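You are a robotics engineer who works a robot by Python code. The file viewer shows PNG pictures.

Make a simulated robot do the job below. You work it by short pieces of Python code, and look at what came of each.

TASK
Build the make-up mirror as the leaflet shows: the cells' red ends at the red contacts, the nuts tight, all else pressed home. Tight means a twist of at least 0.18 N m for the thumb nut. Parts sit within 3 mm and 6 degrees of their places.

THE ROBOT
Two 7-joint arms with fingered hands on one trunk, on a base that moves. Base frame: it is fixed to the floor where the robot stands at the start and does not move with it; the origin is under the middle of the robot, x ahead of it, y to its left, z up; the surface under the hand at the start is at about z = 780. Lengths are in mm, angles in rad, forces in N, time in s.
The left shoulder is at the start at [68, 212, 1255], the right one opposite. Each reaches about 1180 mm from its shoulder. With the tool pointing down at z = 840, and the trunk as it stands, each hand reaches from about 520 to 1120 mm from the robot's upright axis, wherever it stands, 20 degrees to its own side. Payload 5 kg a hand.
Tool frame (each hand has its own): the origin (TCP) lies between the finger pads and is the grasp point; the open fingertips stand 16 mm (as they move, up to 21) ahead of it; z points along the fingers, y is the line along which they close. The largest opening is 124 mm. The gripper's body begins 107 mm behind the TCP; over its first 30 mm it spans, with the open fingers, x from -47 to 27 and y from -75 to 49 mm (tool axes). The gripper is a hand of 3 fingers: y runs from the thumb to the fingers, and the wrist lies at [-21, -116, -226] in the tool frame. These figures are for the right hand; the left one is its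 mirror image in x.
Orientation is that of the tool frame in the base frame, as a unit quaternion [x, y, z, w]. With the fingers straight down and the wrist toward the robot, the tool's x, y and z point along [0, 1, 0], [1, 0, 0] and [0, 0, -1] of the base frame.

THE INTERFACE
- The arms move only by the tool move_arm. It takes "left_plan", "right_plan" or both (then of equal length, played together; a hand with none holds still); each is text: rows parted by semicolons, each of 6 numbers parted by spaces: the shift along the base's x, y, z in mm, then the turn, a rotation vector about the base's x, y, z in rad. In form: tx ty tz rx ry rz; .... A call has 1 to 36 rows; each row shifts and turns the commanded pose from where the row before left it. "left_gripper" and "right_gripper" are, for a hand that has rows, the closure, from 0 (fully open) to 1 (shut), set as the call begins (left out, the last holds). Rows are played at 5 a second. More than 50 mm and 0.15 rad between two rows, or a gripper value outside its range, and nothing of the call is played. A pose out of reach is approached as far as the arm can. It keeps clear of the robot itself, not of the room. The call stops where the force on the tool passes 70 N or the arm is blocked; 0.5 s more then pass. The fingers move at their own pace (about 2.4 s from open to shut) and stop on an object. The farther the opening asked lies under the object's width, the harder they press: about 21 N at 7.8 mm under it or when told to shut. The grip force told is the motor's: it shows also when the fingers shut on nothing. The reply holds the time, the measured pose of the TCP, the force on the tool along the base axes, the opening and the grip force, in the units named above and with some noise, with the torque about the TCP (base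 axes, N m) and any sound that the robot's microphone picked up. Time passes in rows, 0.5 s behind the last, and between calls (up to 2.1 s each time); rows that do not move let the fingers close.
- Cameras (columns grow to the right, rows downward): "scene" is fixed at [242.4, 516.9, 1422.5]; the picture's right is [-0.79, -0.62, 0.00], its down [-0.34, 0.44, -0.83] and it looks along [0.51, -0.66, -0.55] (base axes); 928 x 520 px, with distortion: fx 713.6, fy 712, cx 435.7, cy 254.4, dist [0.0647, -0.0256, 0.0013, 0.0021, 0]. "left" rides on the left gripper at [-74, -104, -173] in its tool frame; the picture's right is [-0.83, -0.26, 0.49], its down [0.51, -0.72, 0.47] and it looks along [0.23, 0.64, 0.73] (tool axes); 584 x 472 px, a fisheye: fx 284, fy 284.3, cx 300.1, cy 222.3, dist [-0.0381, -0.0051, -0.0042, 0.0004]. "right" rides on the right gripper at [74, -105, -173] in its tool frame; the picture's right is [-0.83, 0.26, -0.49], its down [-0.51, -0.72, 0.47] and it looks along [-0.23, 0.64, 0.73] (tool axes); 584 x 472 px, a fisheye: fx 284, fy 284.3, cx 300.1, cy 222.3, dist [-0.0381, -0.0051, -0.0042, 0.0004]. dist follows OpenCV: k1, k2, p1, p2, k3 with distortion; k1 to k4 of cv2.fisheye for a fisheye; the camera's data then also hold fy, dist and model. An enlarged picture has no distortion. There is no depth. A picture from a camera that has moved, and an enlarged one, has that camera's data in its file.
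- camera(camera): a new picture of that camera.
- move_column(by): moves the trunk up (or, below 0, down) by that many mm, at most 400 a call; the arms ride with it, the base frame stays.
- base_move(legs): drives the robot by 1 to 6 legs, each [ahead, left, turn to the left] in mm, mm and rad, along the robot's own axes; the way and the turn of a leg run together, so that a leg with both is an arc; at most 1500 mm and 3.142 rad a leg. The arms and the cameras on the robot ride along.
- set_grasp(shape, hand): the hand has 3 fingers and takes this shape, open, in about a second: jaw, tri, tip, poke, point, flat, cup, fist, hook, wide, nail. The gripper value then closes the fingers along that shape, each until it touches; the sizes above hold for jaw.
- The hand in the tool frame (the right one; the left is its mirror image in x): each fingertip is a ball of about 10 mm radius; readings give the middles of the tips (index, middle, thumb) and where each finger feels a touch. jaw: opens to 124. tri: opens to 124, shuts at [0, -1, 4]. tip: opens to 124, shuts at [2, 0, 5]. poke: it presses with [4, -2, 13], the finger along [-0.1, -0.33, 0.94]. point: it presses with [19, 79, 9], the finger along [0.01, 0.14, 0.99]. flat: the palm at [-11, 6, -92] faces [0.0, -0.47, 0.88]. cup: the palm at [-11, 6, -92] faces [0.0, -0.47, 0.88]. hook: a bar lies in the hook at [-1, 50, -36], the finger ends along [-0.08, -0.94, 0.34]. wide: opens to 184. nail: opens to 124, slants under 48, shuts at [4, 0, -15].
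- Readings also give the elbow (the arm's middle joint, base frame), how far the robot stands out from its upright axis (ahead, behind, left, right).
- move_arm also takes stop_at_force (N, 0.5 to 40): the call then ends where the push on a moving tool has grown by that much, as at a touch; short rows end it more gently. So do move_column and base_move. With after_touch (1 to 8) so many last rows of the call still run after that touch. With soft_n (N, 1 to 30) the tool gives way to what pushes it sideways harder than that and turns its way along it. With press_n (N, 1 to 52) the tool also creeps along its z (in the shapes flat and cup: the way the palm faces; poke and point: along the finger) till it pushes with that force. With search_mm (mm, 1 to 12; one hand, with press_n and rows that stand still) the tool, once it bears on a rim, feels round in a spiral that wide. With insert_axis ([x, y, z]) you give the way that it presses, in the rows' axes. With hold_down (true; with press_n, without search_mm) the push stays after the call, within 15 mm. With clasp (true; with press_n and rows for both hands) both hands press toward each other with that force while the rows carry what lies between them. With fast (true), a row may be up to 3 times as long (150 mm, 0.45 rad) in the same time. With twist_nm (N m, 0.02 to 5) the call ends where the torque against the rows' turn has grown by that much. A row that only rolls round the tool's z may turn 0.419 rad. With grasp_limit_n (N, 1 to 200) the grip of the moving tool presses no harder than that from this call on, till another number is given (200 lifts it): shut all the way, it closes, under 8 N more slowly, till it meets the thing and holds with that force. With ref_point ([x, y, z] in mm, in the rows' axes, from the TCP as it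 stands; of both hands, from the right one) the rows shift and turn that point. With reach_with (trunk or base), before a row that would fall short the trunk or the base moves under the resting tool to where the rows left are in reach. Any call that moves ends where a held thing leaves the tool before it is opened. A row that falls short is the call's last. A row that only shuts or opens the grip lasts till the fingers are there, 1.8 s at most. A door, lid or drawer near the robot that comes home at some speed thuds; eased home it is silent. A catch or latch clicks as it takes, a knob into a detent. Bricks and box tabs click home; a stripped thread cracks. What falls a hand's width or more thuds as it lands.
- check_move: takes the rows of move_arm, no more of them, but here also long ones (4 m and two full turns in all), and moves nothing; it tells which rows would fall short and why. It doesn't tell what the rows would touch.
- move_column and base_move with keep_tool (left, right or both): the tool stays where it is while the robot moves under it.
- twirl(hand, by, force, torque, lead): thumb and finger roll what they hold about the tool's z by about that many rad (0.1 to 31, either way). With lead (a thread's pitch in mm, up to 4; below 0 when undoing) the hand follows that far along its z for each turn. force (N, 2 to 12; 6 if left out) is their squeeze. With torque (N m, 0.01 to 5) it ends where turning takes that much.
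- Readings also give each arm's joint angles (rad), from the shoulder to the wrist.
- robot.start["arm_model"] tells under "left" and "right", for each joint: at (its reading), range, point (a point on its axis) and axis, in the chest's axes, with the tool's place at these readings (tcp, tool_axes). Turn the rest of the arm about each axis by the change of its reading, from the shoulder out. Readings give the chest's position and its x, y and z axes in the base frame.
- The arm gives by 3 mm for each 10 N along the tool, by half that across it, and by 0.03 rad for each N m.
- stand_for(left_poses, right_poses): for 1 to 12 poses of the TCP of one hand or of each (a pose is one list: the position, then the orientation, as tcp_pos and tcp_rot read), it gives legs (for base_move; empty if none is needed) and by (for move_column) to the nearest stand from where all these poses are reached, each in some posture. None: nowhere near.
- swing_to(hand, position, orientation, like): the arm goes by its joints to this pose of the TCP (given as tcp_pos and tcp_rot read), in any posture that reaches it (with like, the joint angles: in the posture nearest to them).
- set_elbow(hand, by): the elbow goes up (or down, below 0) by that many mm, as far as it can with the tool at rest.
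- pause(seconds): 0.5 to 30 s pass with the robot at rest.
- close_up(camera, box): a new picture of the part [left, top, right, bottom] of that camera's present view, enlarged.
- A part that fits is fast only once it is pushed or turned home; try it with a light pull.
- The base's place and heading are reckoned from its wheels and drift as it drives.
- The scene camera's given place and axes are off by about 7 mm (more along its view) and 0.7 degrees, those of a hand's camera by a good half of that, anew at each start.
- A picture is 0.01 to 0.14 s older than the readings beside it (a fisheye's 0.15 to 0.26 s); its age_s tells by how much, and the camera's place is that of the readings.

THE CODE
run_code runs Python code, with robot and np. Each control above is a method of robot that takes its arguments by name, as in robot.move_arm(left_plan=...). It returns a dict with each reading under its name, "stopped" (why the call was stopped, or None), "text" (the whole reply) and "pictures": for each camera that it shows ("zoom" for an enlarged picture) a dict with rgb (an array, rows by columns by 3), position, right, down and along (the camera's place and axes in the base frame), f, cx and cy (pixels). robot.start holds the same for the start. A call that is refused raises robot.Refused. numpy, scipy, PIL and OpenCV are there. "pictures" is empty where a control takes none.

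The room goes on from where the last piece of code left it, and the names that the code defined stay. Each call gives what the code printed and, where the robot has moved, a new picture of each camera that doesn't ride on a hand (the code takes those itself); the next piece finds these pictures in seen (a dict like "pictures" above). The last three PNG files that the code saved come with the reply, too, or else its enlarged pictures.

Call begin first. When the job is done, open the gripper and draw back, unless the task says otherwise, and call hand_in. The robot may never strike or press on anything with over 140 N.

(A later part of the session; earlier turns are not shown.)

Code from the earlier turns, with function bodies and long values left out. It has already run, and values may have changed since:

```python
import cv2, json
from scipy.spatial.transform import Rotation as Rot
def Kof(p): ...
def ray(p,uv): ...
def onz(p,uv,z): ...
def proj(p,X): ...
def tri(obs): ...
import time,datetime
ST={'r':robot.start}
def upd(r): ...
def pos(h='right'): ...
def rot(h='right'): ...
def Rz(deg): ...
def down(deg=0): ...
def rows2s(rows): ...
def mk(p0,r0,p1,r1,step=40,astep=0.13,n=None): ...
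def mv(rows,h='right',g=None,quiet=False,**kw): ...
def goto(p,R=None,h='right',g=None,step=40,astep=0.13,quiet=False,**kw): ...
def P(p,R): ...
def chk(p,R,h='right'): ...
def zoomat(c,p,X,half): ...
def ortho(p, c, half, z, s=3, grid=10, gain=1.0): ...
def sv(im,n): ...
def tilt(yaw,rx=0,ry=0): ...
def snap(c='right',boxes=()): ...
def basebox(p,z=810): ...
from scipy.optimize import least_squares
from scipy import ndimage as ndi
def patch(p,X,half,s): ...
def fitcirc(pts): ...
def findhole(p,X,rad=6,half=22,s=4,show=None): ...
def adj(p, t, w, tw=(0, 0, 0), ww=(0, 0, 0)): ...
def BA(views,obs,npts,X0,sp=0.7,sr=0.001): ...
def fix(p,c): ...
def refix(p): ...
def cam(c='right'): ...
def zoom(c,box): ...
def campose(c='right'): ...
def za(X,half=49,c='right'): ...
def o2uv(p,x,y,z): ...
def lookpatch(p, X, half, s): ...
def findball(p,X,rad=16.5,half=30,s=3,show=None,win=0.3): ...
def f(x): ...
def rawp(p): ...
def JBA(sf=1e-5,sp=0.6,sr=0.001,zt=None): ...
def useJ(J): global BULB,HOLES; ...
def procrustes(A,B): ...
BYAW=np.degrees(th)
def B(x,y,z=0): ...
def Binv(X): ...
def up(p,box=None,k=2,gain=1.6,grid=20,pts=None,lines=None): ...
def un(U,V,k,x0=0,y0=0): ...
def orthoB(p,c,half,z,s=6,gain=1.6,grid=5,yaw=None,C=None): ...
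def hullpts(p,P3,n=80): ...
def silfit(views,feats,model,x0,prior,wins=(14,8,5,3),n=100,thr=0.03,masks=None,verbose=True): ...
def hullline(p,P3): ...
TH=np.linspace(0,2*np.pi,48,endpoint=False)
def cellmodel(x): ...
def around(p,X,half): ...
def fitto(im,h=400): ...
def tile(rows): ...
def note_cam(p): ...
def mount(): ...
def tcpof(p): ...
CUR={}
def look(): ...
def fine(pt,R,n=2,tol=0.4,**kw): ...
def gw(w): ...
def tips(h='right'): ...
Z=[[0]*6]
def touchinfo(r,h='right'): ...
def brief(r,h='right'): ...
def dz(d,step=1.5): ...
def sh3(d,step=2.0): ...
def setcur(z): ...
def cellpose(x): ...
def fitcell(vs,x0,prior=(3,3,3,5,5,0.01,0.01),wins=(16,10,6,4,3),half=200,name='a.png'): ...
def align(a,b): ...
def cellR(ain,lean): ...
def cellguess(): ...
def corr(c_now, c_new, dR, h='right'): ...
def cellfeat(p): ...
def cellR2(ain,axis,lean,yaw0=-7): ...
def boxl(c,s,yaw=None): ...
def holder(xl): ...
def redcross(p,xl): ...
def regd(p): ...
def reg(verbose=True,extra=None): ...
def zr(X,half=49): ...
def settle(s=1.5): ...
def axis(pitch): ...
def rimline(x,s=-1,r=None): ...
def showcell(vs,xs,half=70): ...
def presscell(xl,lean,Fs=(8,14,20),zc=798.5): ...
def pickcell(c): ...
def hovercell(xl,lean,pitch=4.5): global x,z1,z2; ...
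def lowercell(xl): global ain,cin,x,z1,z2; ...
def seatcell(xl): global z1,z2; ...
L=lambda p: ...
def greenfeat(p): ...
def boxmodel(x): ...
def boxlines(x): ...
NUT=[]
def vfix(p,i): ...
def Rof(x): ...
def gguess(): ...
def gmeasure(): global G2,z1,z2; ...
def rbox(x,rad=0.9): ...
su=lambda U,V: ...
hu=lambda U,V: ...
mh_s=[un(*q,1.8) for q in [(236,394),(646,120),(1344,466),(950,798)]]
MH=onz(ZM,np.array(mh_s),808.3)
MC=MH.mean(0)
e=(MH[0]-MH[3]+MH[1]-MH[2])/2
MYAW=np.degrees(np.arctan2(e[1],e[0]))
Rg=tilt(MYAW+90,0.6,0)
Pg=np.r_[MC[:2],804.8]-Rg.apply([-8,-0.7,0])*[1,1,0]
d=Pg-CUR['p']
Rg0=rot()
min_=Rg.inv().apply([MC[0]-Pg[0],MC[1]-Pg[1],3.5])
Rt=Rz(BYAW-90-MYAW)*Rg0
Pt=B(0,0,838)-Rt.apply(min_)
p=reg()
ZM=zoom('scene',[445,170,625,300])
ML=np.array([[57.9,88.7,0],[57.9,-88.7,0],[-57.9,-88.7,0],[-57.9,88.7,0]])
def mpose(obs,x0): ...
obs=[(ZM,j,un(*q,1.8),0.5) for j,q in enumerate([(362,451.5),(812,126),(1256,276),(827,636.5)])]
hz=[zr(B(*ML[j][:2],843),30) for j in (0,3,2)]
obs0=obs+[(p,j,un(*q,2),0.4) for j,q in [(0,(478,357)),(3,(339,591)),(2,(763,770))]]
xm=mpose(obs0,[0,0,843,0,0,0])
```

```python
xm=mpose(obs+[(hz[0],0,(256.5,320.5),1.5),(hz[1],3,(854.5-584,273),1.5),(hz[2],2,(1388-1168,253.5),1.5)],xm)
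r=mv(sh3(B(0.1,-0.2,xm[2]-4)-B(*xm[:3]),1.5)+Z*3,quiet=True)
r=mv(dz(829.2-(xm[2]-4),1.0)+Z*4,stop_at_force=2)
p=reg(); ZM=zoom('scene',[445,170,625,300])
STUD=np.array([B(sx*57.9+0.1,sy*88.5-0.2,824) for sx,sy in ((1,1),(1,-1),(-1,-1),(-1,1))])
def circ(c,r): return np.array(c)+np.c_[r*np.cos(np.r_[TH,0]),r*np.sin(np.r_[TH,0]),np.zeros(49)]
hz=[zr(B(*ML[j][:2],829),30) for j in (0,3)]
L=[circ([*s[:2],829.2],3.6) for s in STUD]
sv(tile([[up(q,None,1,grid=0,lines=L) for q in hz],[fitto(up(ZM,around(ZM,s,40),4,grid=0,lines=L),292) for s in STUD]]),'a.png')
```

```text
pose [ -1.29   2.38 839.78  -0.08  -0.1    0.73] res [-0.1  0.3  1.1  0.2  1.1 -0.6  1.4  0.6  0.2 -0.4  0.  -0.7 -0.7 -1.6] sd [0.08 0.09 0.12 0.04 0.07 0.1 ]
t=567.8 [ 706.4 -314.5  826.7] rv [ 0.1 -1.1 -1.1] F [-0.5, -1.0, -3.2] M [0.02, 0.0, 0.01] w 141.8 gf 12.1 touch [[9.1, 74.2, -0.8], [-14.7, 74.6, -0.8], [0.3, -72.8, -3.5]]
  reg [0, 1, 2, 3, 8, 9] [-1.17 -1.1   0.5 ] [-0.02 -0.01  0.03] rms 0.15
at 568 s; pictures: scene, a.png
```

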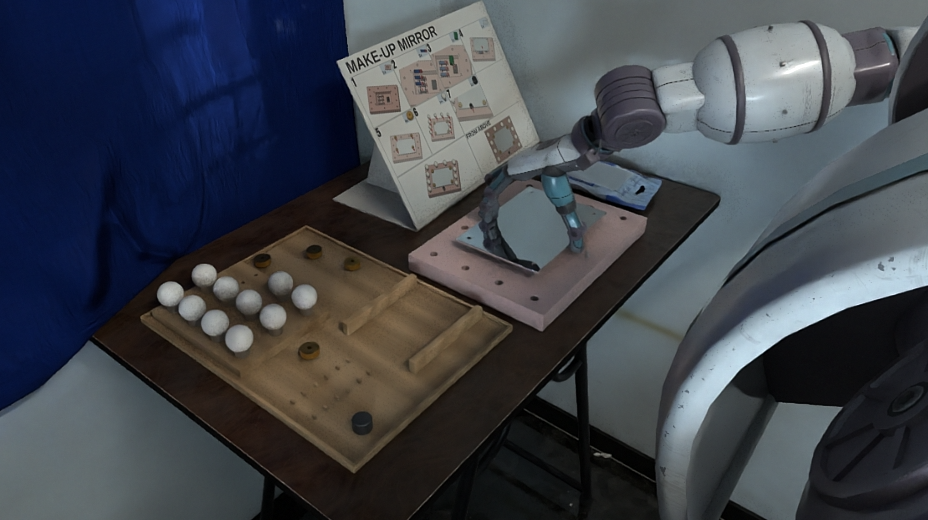

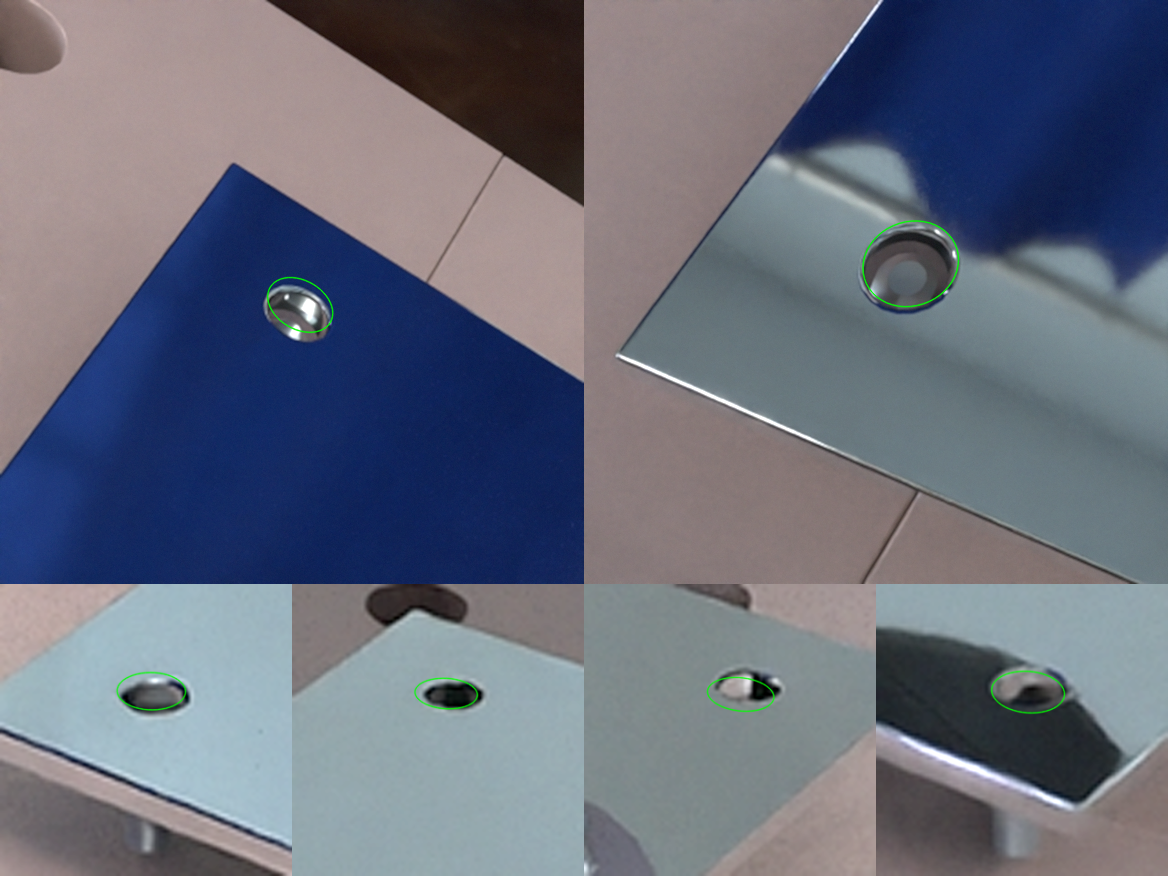

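```python
r=mv(sh3([0.3,0,-9],0.6),stop_at_force=3)
r=mv(Z*4)
ZM=zoom('scene',[445,170,625,300]); hz=[za(B(*ML[j][:2],825),30) for j in (0,3)]
sv(tile([[up(q,None,1,grid=0) for q in hz],[fitto(up(ZM,around(ZM,s,40),4,grid=0),292) for s in STUD]]),'a.png'); sv(up(ZM,None,1.5,grid=0),'b.png')
```

```text
t=571.2 [ 705.8 -313.4  819.2] rv [ 0.2 -1.1 -1. ] F [0.1, 0.8, -0.4] M [0.01, -0.05, -0.01] w 141.9 gf 12.3 touch [[9.4, 74.9, -1.4], [-15.4, 76.6, 1.9], [0.5, -72.9, -2.8]]
t=572.1 [ 705.7 -313.4  819.1] rv [ 0.  -1.1 -1. ] F [0.1, -0.8, 0.2] M [0.01, -0.05, -0.04] w 142.0 gf 11.8 touch [[8.2, 74.5, -1.0], [-15.1, 76.7, 2.4], [0.3, -73.0, -3.4]]
at 572 s; pictures: scene, a.png, b.png
```

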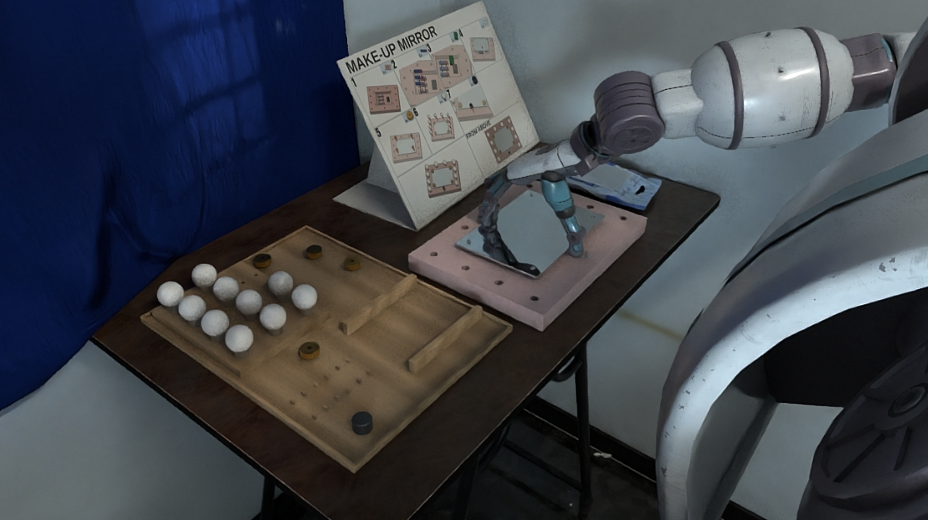

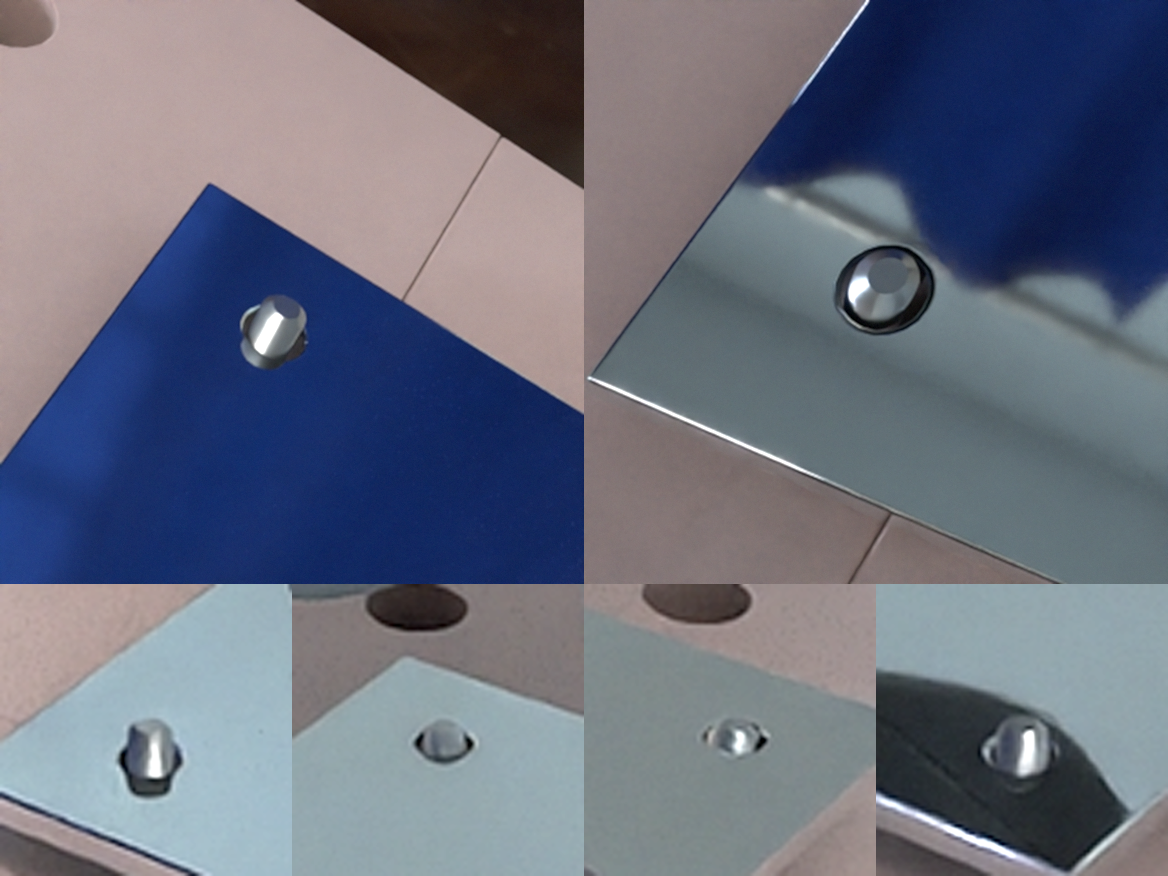

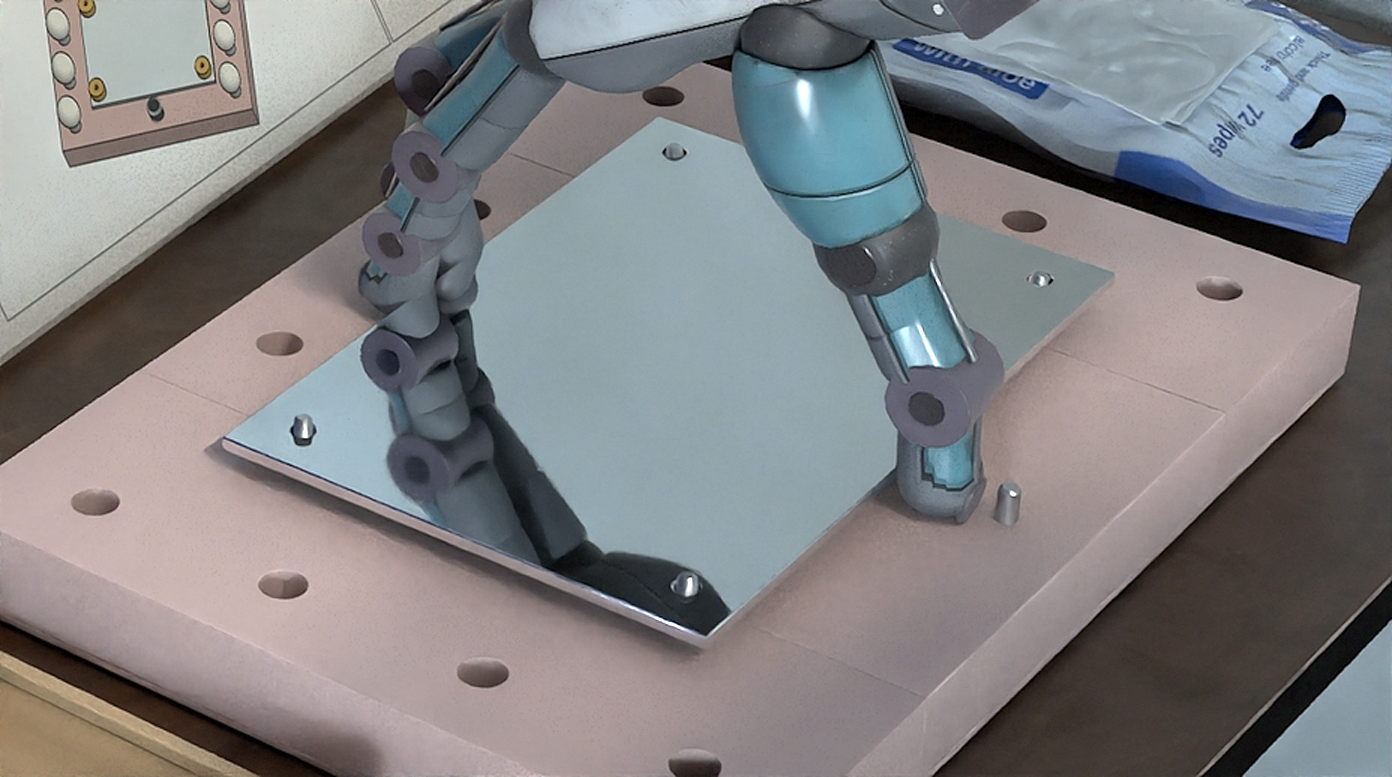

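```python
r=mv([[0.3,0,0,0,0,0]]*3+Z*6,g=1-151/184.); print(tips())
r=mv(dz(20,2)+Z,stop_at_force=4)
r=mv(dz(70,14),quiet=True)
goto([690,-130,930],down(0),quiet=True); settle(1)
ZM=zoom('scene',[445,170,625,300]); sv(up(ZM,None,1.8,grid=0),'a.png')
```

```text
t=575.0 [ 707.1 -315.8  818.4] rv [ 0.  -1.  -1.1] F [0.2, -0.6, -0.5] M [0.02, 0.01, 0.0] w 151.5 gf 0.1 touch [None, None, [-5.6, -94.6, -3.4]]
[[  9.1  85.5  -4.5]
 [-16.   86.3  -4.4]
 [ -0.6 -85.2  -5.9]]
t=577.4 [ 706.6 -315.7  838.2] rv [ 0.  -1.  -1.1] F [-0.7, 0.1, -0.1] M [-0.02, -0.01, 0.02] w 152.7 gf 0.0 touch None
at 581 s; pictures: scene, a.png
```

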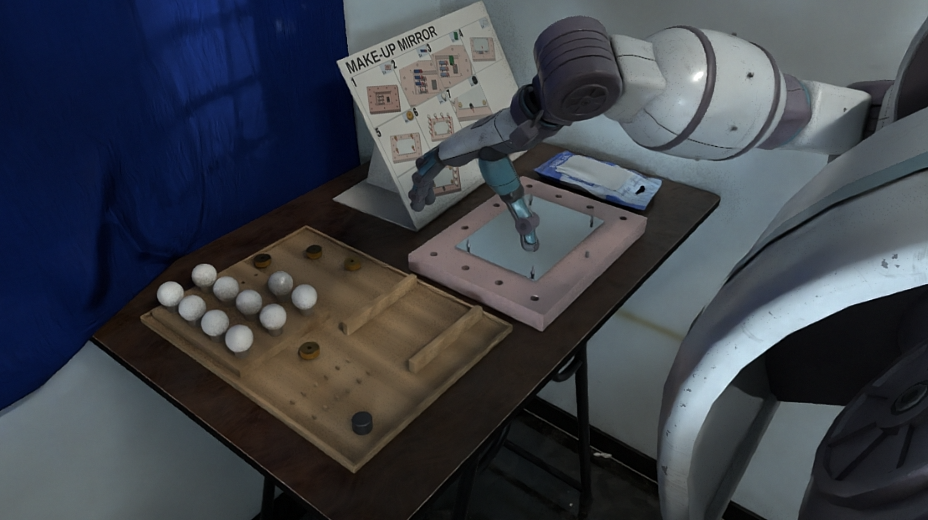

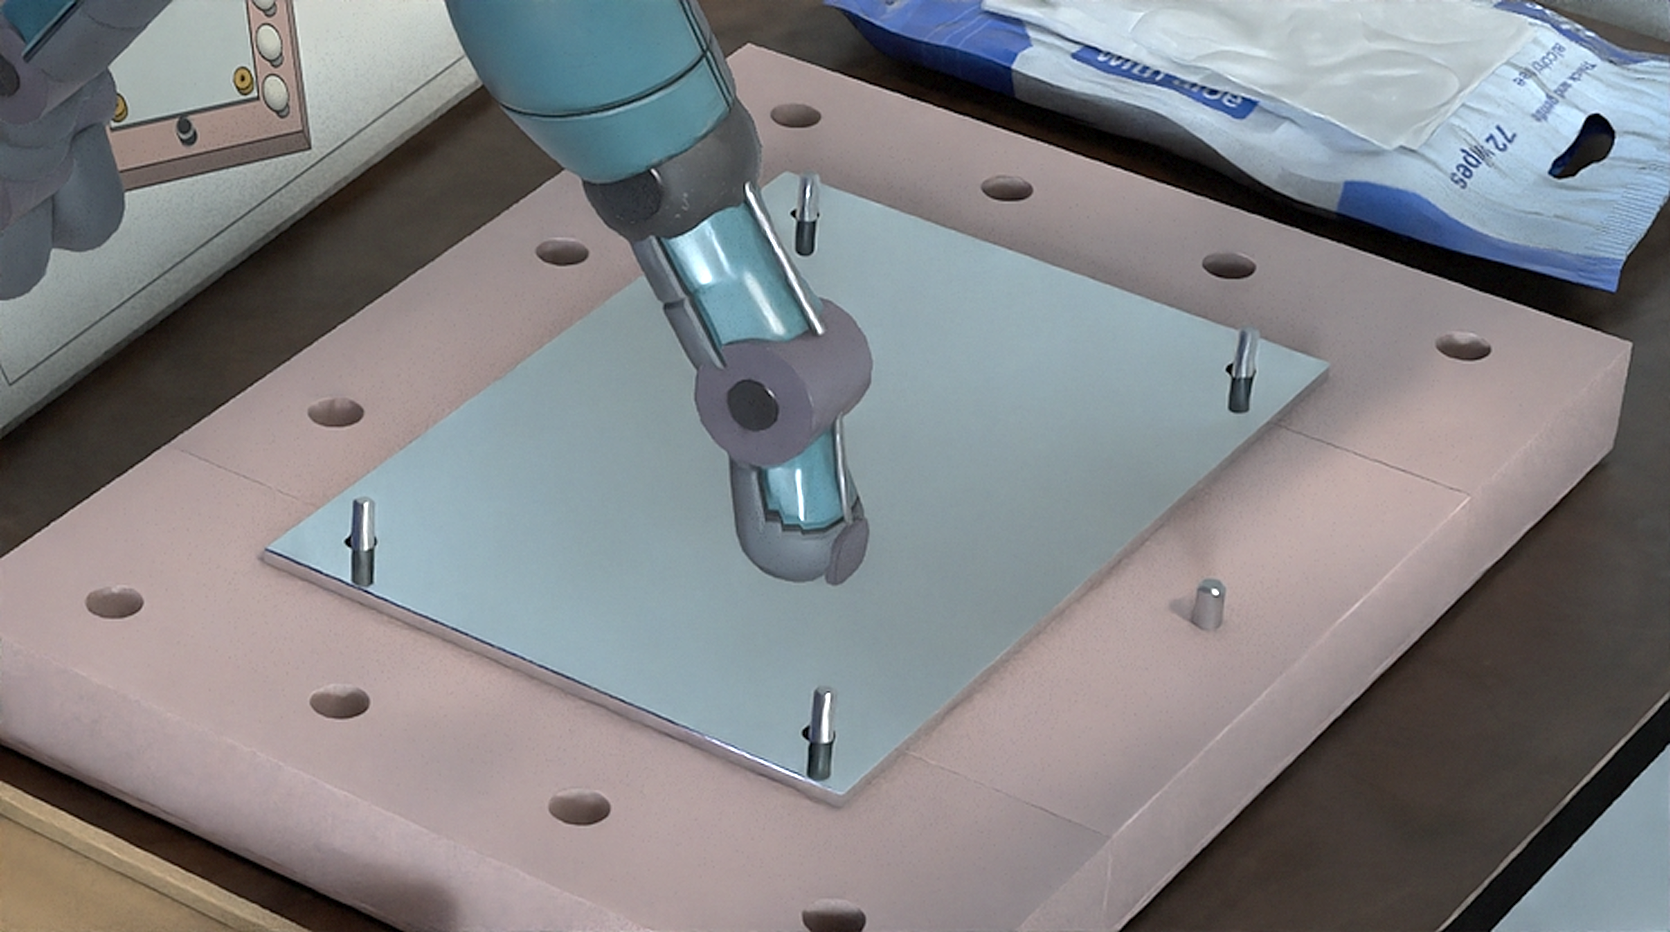

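```python
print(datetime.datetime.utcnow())
for q in [(264,549),(842,794),(1330,364),(790,172)]: print(Binv(onz(ZM,un(*q,1.8),812.9)))
def goldfeat(p):
    f=p['rgb'].astype(float)+2; r_,g_,b_=f[...,0],f[...,1],f[...,2]
    return ndi.gaussian_filter(np.clip(((r_+g_)/2-b_)/((r_+g_)/2+b_),0,1),0.8)
def cyl(x): # x,y,ztop,rad,h
    return np.vstack([np.c_[x[0]+x[3]*np.cos(TH),x[1]+x[3]*np.sin(TH),np.full(48,x[2]-d)] for d in (0,x[4])])
def cyll(x):
    P_=cyl(x); return [np.vstack([P_[:48],P_[:1]]),np.vstack([P_[48:],P_[48:49]])]
KN=np.array([669,117.5,800.])
goto([800,-20,900],down(0),quiet=True); settle(2)
upd(robot.set_grasp(shape='nail',hand='right')); settle(1)
n1=za(NUT[3],40); k1=za(KN,40)
goto([690,-130,930],down(0),quiet=True); settle(0.5)
n2=za(NUT[3],43,'scene'); k2=za(KN,43,'scene')
sv(tile([[up(n1,around(n1,NUT[3],120),2.5,gain=2.5),up(n2,around(n2,NUT[3],120),2.5,gain=2.5)],[up(k1,around(k1,KN,120),2.5,gain=2.5),up(k2,around(k2,KN,120),2.5,gain=2.5)]]),'a.png')
```

```text
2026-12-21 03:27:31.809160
[ 74.14 102.18 812.9 ]
[-71.03 101.69 812.9 ]
[ -71.21 -104.99  812.9 ]
[  72.77 -105.11  812.9 ]
Traceback (most recent call last):
  File "code97", line 17, in <module>
    sv(tile([[up(n1,around(n1,NUT[3],120),2.5,gain=2.5),up(n2,around(n2,NUT[3],120),2.5,gain=2.5)],[up(k1,around(k1,KN,120),2.5,gain=2.5),up(k2,around(k2,KN,120),2.5,gain=2.5)]]),'a.png')
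       ~~~~^^^^^^^^^^^^^^^^^^^^^^^^^^^^^^^^^^^^^^^^^^^^^^^^^^^^^^^^^^^^^^^^^^^^^^^^^^^^^^^^^^^^^^^^^^^^^^^^^^^^^^^^^^^^^^^^^^^^^^^^^^^^^^^^^^^^^^^^^^^^^^^^^^^^^^^^^^^^^^^^^^^^^^^
  File "code28", line 45, in tile
    rows=[np.hstack(r) for r in rows]; W=max(r.shape[1] for r in rows)
          ~~~~~~~~~^^^
ValueError: all the input array dimensions except for the concatenation axis must match exactly, but along dimension 0, the array at index 0 has size 532 and the array at index 1 has size 600
at 591 s; pictures: scene, 718_zoom.png, 721_zoom.png, 722_zoom.png
```

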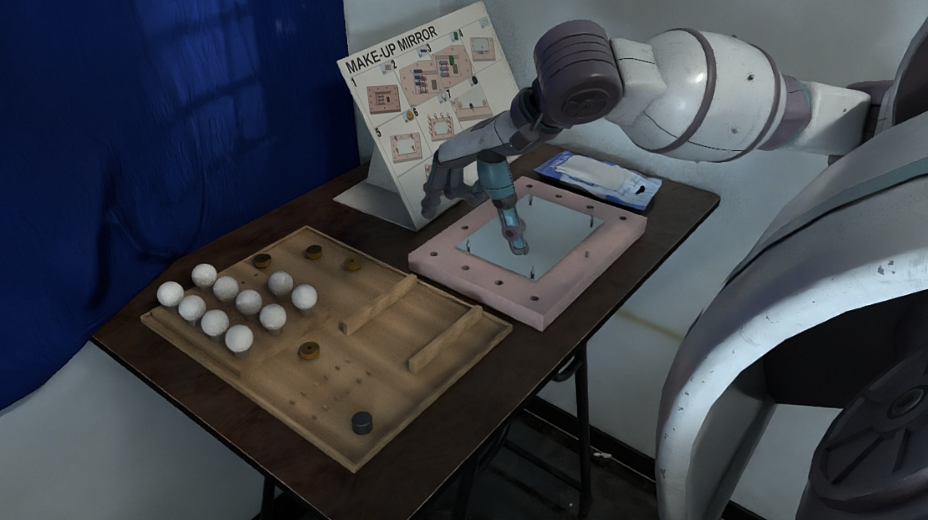

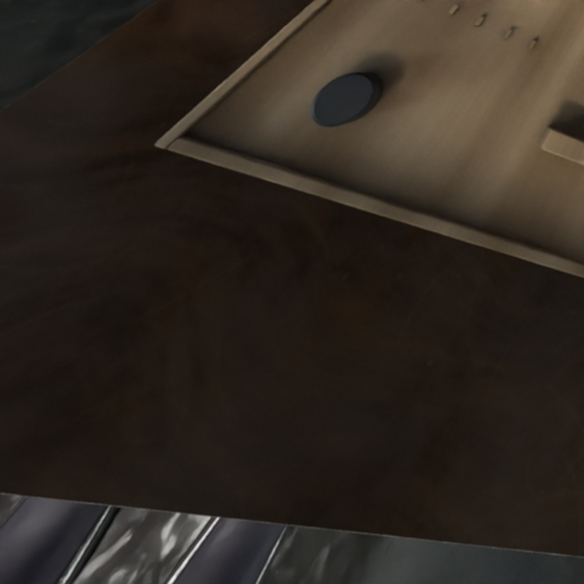

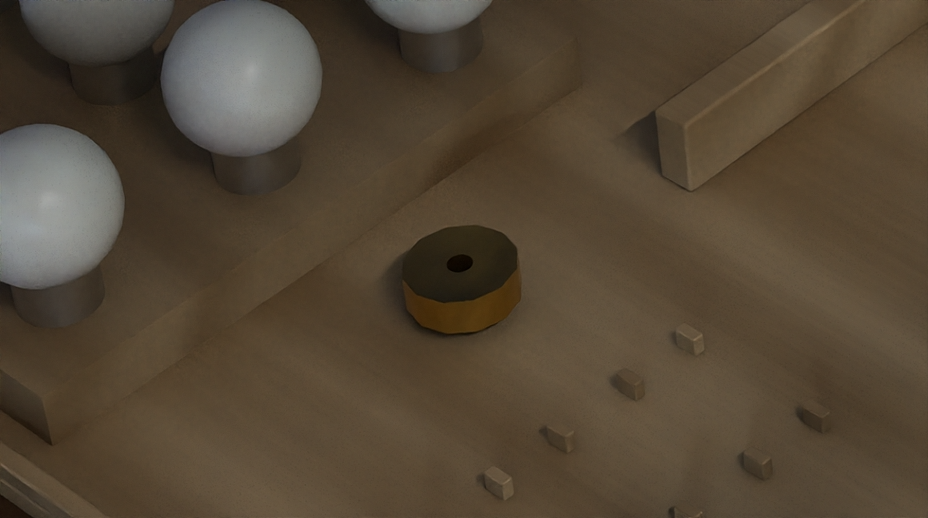

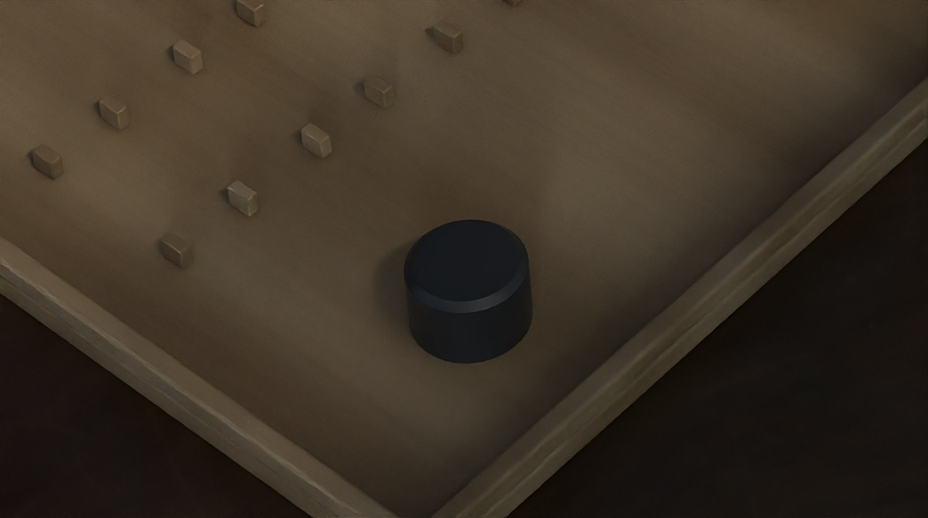

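```python
def darkspot(p,X,rad=2.7,half=7,s=12):
    # centre of a small dark round hole near X on the plane z=X[2]
    im,xs,ys=patch(p,np.array(X,float),half+rad*2,s); g=np.log(im.astype(np.float32).sum(2)+12)
    k=int(rad*s); yy,xx=np.mgrid[-int(1.7*k):int(1.7*k)+1,-int(1.7*k):int(1.7*k)+1]; T=(np.hypot(xx,yy)>k).astype(np.float32)
    m=cv2.matchTemplate(g,T,cv2.TM_CCOEFF_NORMED); _,sc,_,l=cv2.minMaxLoc(m); c=np.array(l)+(T.shape[0]-1)/2
    return np.array([xs[0]-c[1]/s,ys[0]-c[0]/s,X[2]]),sc
a,sa=darkspot(n1,NUT[3]); b,sb=darkspot(n2,NUT[3]); print(a,sa,b,sb); print(tri([(n1,proj(n1,a)),(n2,proj(n2,b))]))
v=silfit([n2],[goldfeat(n2)*0+ndi.gaussian_filter(-np.log(n2['rgb'][...,2]+4.),0.8)],lambda v:cyl([v[0],v[1],797.5,v[2],v[3]]),[*b[:2],12.8,9],[3,3,2,2],wins=(10,6,4),n=150,thr=0.03)
NZ=797.5
def overnut(N,yaw,w=36,h=30):
    Rg=down(yaw); mv(Z*3,g=gw(w),quiet=True)
    Pg=np.r_[N[:2],785-4]-Rg.apply([3.5,-0.8,0])
    goto(Pg+[0,0,115],Rg,quiet=True); goto(Pg+[0,0,h],Rg,step=15,quiet=True); settle(2.5); brief(ST['r']); print(tips())
    z1=za(np.r_[N[:2],NZ],45); setcur(z1); a,sc=darkspot(z1,np.r_[N[:2],NZ]); print(a,sc)
    mid=tips()[[0,2]].mean(0); d=a-(CUR['p']+CUR['R'].apply(mid)); print('offset',d)
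    return z1,d
z1,d=overnut(b,88)
z2=za(b+[0,0,12],50,'scene'); sv(tile([[up(z1,None,1,grid=0,gain=2.5),fitto(up(z2,None,1,grid=0,gain=2),584)]]),'a.png')
```

```text
[805.58  67.25 796.61] 0.9530482292175293 [807.75  66.   796.61] 0.9340899586677551
(array([805.19,  67.46, 798.83]), [0.5243988173841875, 0.5243988173841521])
fit [807.06  66.72  12.51   9.51] n [150] medres 0.55
t=602.5 [810.7  65.6 814. ] rv [ 0.1  0.3 87.7] F [0.2, -0.4, -0.1] M [-0.01, -0.01, -0.01] w 36.3 gf 0.0 touch None
[[  4.1  27.9 -15.3]
 [-12.7  -3.8 -56.7]
 [  3.3 -28.4 -16.7]]
[806.15  66.9  797.5 ] 0.9479841589927673
offset [  0.36   2.3  -33.89]
at 602 s; pictures: scene, a.png
```

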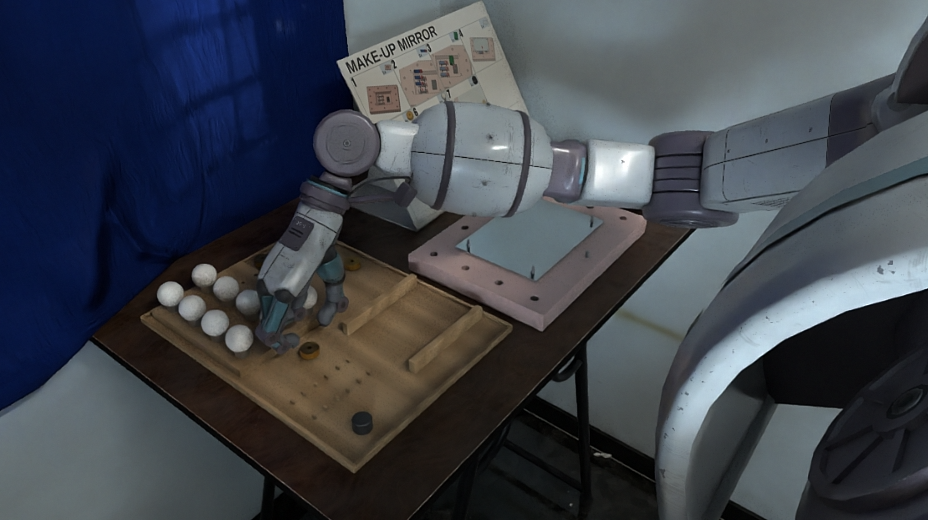

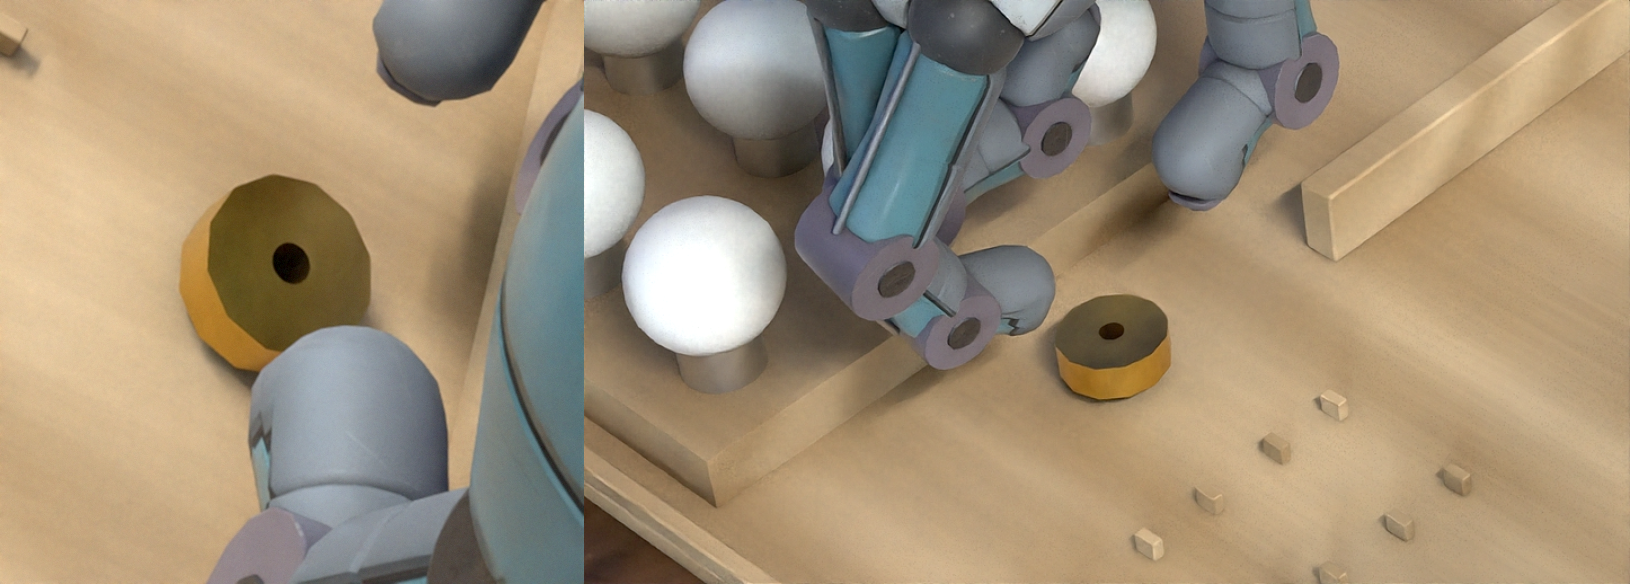

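```python
def picknut(d,lim=6):
    mv(sh3([d[0],d[1],-12],2.5)+Z*2,quiet=True)
    r=mv(dz(-30,1.5),stop_at_force=2); 
    r=mv(Z*3,press_n=3)
    r=mv(Z*9,g=1.0,grasp_limit_n=lim,press_n=3); print(tips())
    r=mv(dz(32,8)+Z*3); print(tips())
picknut(d)
z1=za(pos()+[0,0,16],45); setcur(z1); z2=za(pos()+[0,0,20],45,'scene'); sv(tile([[up(z1,None,1,grid=0,gain=2.5),fitto(up(z2,None,1,grid=0,gain=2),584)]]),'a.png')
```

```text
t=606.2 [813.5  68.7 790.9] rv [ 0.   0.4 87.7] F [0.5, 0.2, 0.5] M [-0.08, -0.02, 0.01] w 36.8 gf 0.1 touch [None, None, [5.3, -57.8, -13.6]]
    >> stopped in row 9 (right hand): the force on the tool changed by as much as was asked
t=607.0 [812.5  67.7 791.5] rv [ 0.   0.4 87.8] F [0.7, 0.6, 3.5] M [-0.2, 0.06, 0.1] w 36.5 gf 0.0 touch [None, None, [6.6, -58.6, -14.3]]
t=610.6 [812.3  67.8 791. ] rv [ 0.1  0.1 87.6] F [-0.1, 0.6, 2.9] M [0.01, -0.01, 0.0] w 16.2 gf 5.7 touch [[5.0, 10.2, -8.1], None, [4.1, -15.9, -5.7]]
[[  4.9  15.7 -13.7]
 [-12.5  -2.1 -71. ]
 [  3.2 -23.5 -16.5]]
t=612.1 [813.1  69.4 821. ] rv [ 0.1  0.1 87.6] F [-0.1, -0.2, 0.4] M [-0.01, -0.02, 0.01] w 15.3 gf 5.3 touch [[4.7, 9.9, -6.1], None, [3.3, -14.7, -5.8]]
[[  4.9  15.7 -13.7]
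 [-12.5  -2.1 -71. ]
 [  1.5 -22.2 -16. ]]
at 612 s; pictures: scene, a.png
```

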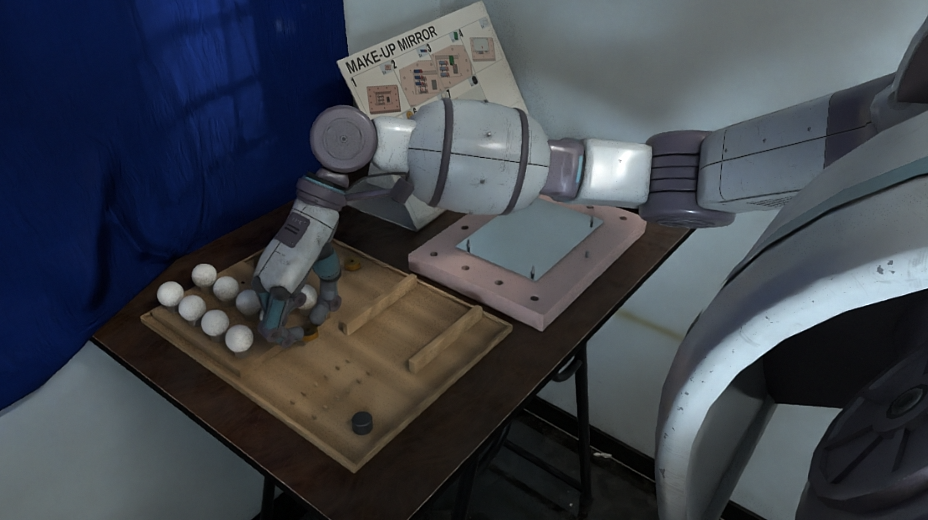

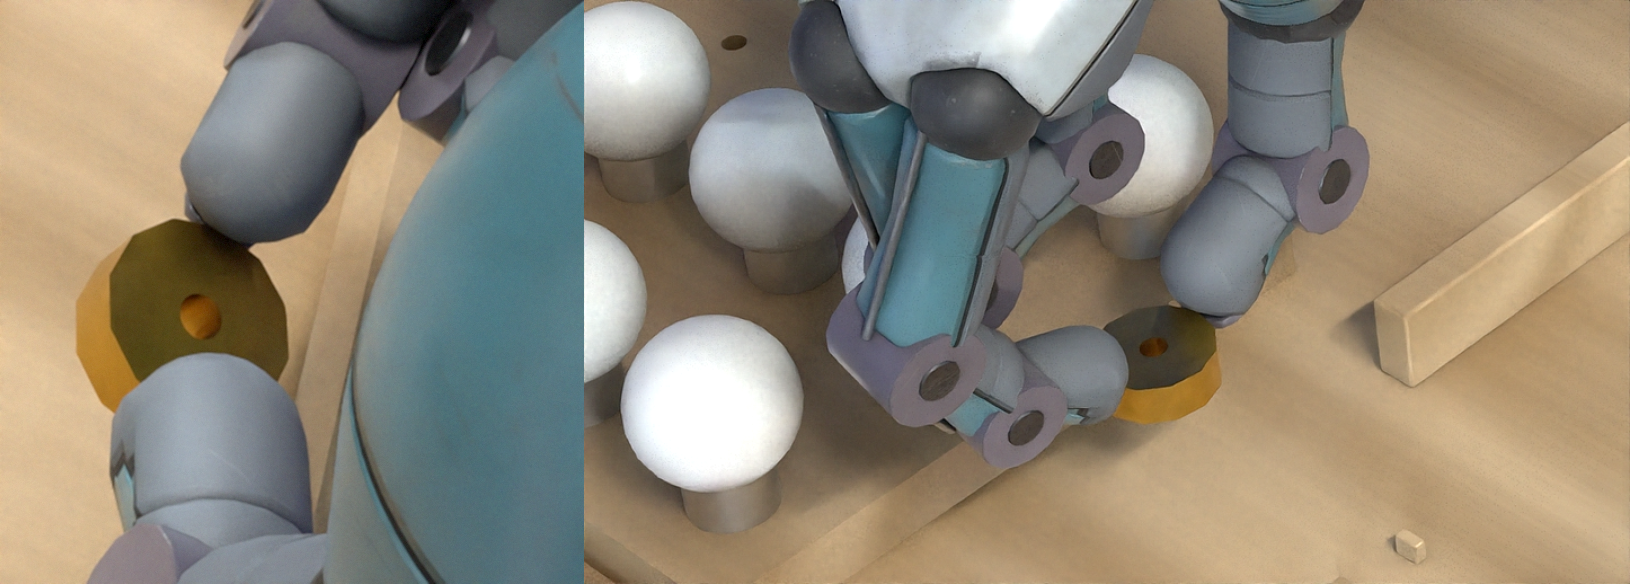

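```python
r=mv(dz(-20,2)+sh3([-5,25,0],2.5)+Z,quiet=True); brief(ST['r'])
r=mv(dz(-14,1.0),stop_at_force=1.5)
r=mv(Z*6,g=gw(36)); print(tips())
r=mv(dz(20,4)+Z*4,quiet=True)
N=pos()+rot().apply([3.5,-2.5,0]); N[2]=NZ
z1=za(N,45); setcur(z1); a,sc=darkspot(z1,N); print(a,sc)
mid=tips()[[0,2]].mean(0); d=a-(CUR['p']+CUR['R'].apply(mid)); print('offset',d)
z2=za(N+[0,0,10],45,'scene'); sv(tile([[up(z1,None,1,grid=0,gain=2.5),fitto(up(z2,None,1,grid=0,gain=2),584)]]),'a.png')
```

```text
t=616.6 [805.8  93.  801.1] rv [ 0.   0.2 87.6] F [-0.5, -0.4, -0.4] M [-0.02, 0.02, 0.02] w 15.3 gf 6.3 touch [[4.3, 9.7, -6.0], None, [4.3, -15.8, -6.8]]
t=619.6 [807.3  93.7 791.2] rv [ 0.1  0.1 87.6] F [-0.1, 0.7, 0.2] M [0.0, -0.04, -0.03] w 15.4 gf 5.9 touch [[4.6, 9.8, -6.2], None, [3.9, -15.1, -6.1]]
    >> stopped in row 12 (right hand): the force on the tool changed by as much as was asked
t=621.9 [807.4  93.7 791.1] rv [ 0.1  0.1 87.6] F [0.4, 0.6, -0.3] M [0.01, -0.02, -0.02] w 36.0 gf 0.0 touch None
[[  3.8  28.6 -14.5]
 [-12.4  -5.1 -56.7]
 [  3.  -29.2 -15.4]]
[800.95  87.65 797.5 ] 0.9465877413749695
offset [ -1.5   -5.31 -27.92]
at 624 s; pictures: scene, a.png
```

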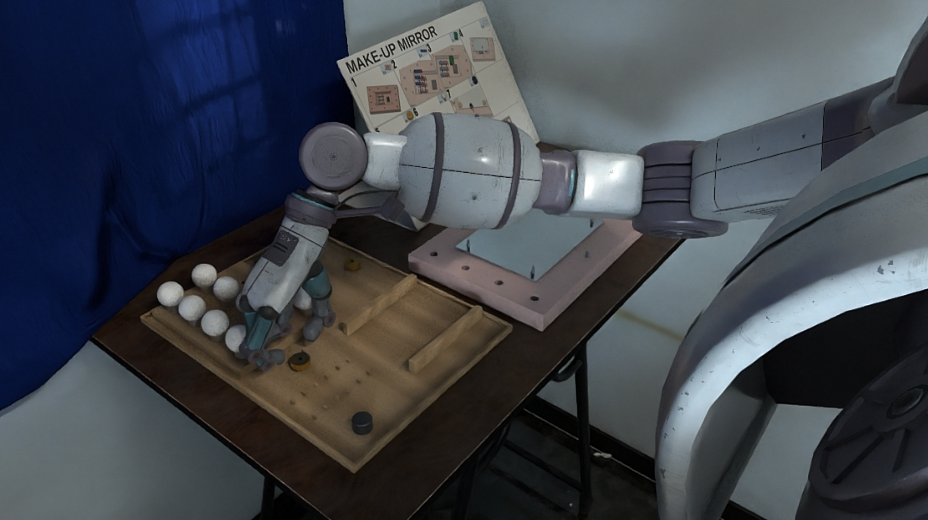

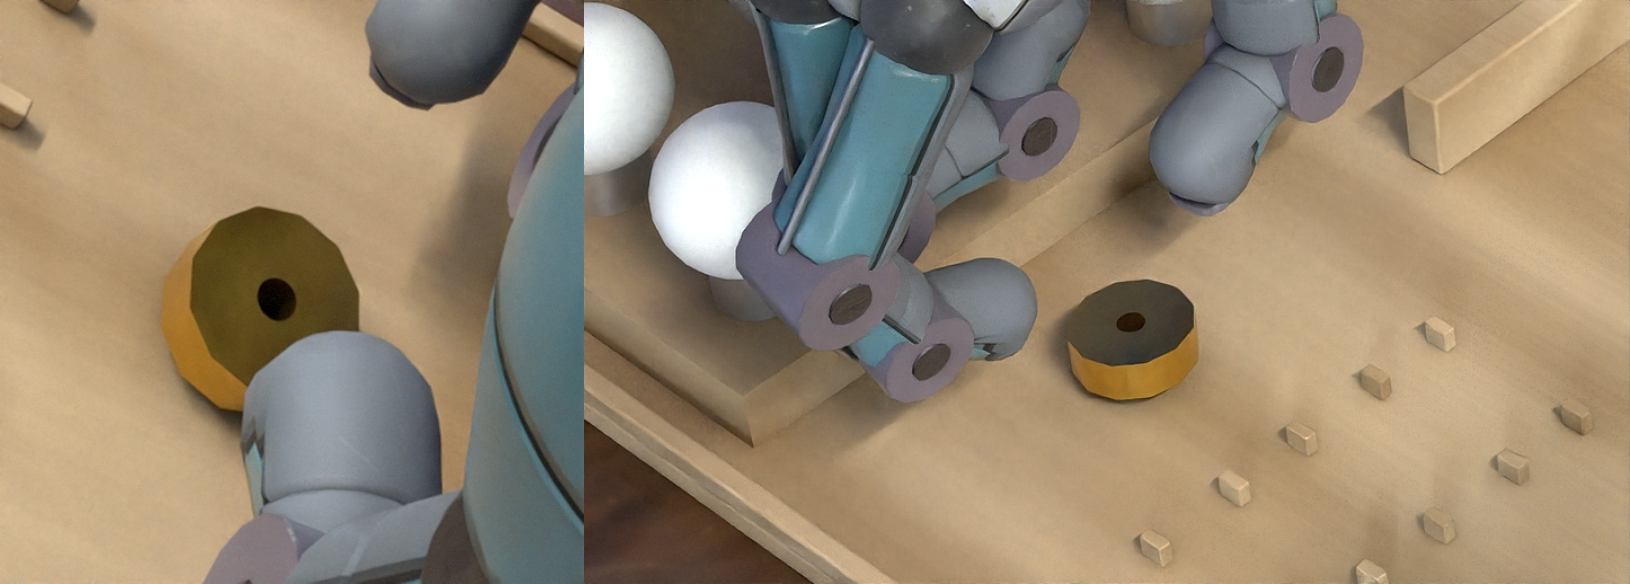

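```python
mv(dz(6,3),quiet=True)
picknut(d,lim=7)
z1=za(pos()+[0,0,16],45); setcur(z1); z2=za(pos()+[0,0,20],45,'scene'); sv(tile([[up(z1,None,1,grid=0,gain=2.5),fitto(up(z2,None,1,grid=0,gain=2),584)]]),'a.png')
```

```text
t=630.5 [805.4  87.9 782.5] rv [ 0.1  0.1 87.6] F [-0.2, -0.6, 1.1] M [0.02, -0.01, -0.05] w 36.0 gf 0.0 touch [[9.2, 22.7, -3.4], None, None]
    >> stopped in row 19 (right hand): the force on the tool changed by as much as was asked
t=631.6 [805.4  88.4 782.3] rv [ 0.2  0.  87.6] F [0.1, 0.2, 4.3] M [0.08, 0.03, 0.0] w 35.6 gf 0.1 touch [[8.9, 22.0, -3.8], None, None]
t=634.3 [807.   87.5 779.8] rv [ 0.1  0.1 87.6] F [-0.6, -0.5, 2.2] M [0.0, 0.05, -0.03] w 21.5 gf 6.9 touch [[6.1, 12.4, -12.3], None, [1.8, -14.0, -17.1]]
[[  5.3  18.9 -13.9]
 [-12.7  -1.6 -71.1]
 [  2.6 -22.6 -17. ]]
t=635.8 [805.9  89.5 812.2] rv [ 0.1  0.1 87.6] F [0.7, 0.9, -0.3] M [0.0, -0.04, 0.0] w 20.6 gf 2.8 touch [[3.8, 12.3, -13.7], None, [2.1, -14.1, -15.7]]
[[  4.9  19.4 -13.7]
 [-12.6  -3.8 -66.6]
 [  3.4 -23.  -15.7]]
at 636 s; pictures: scene, a.png
```

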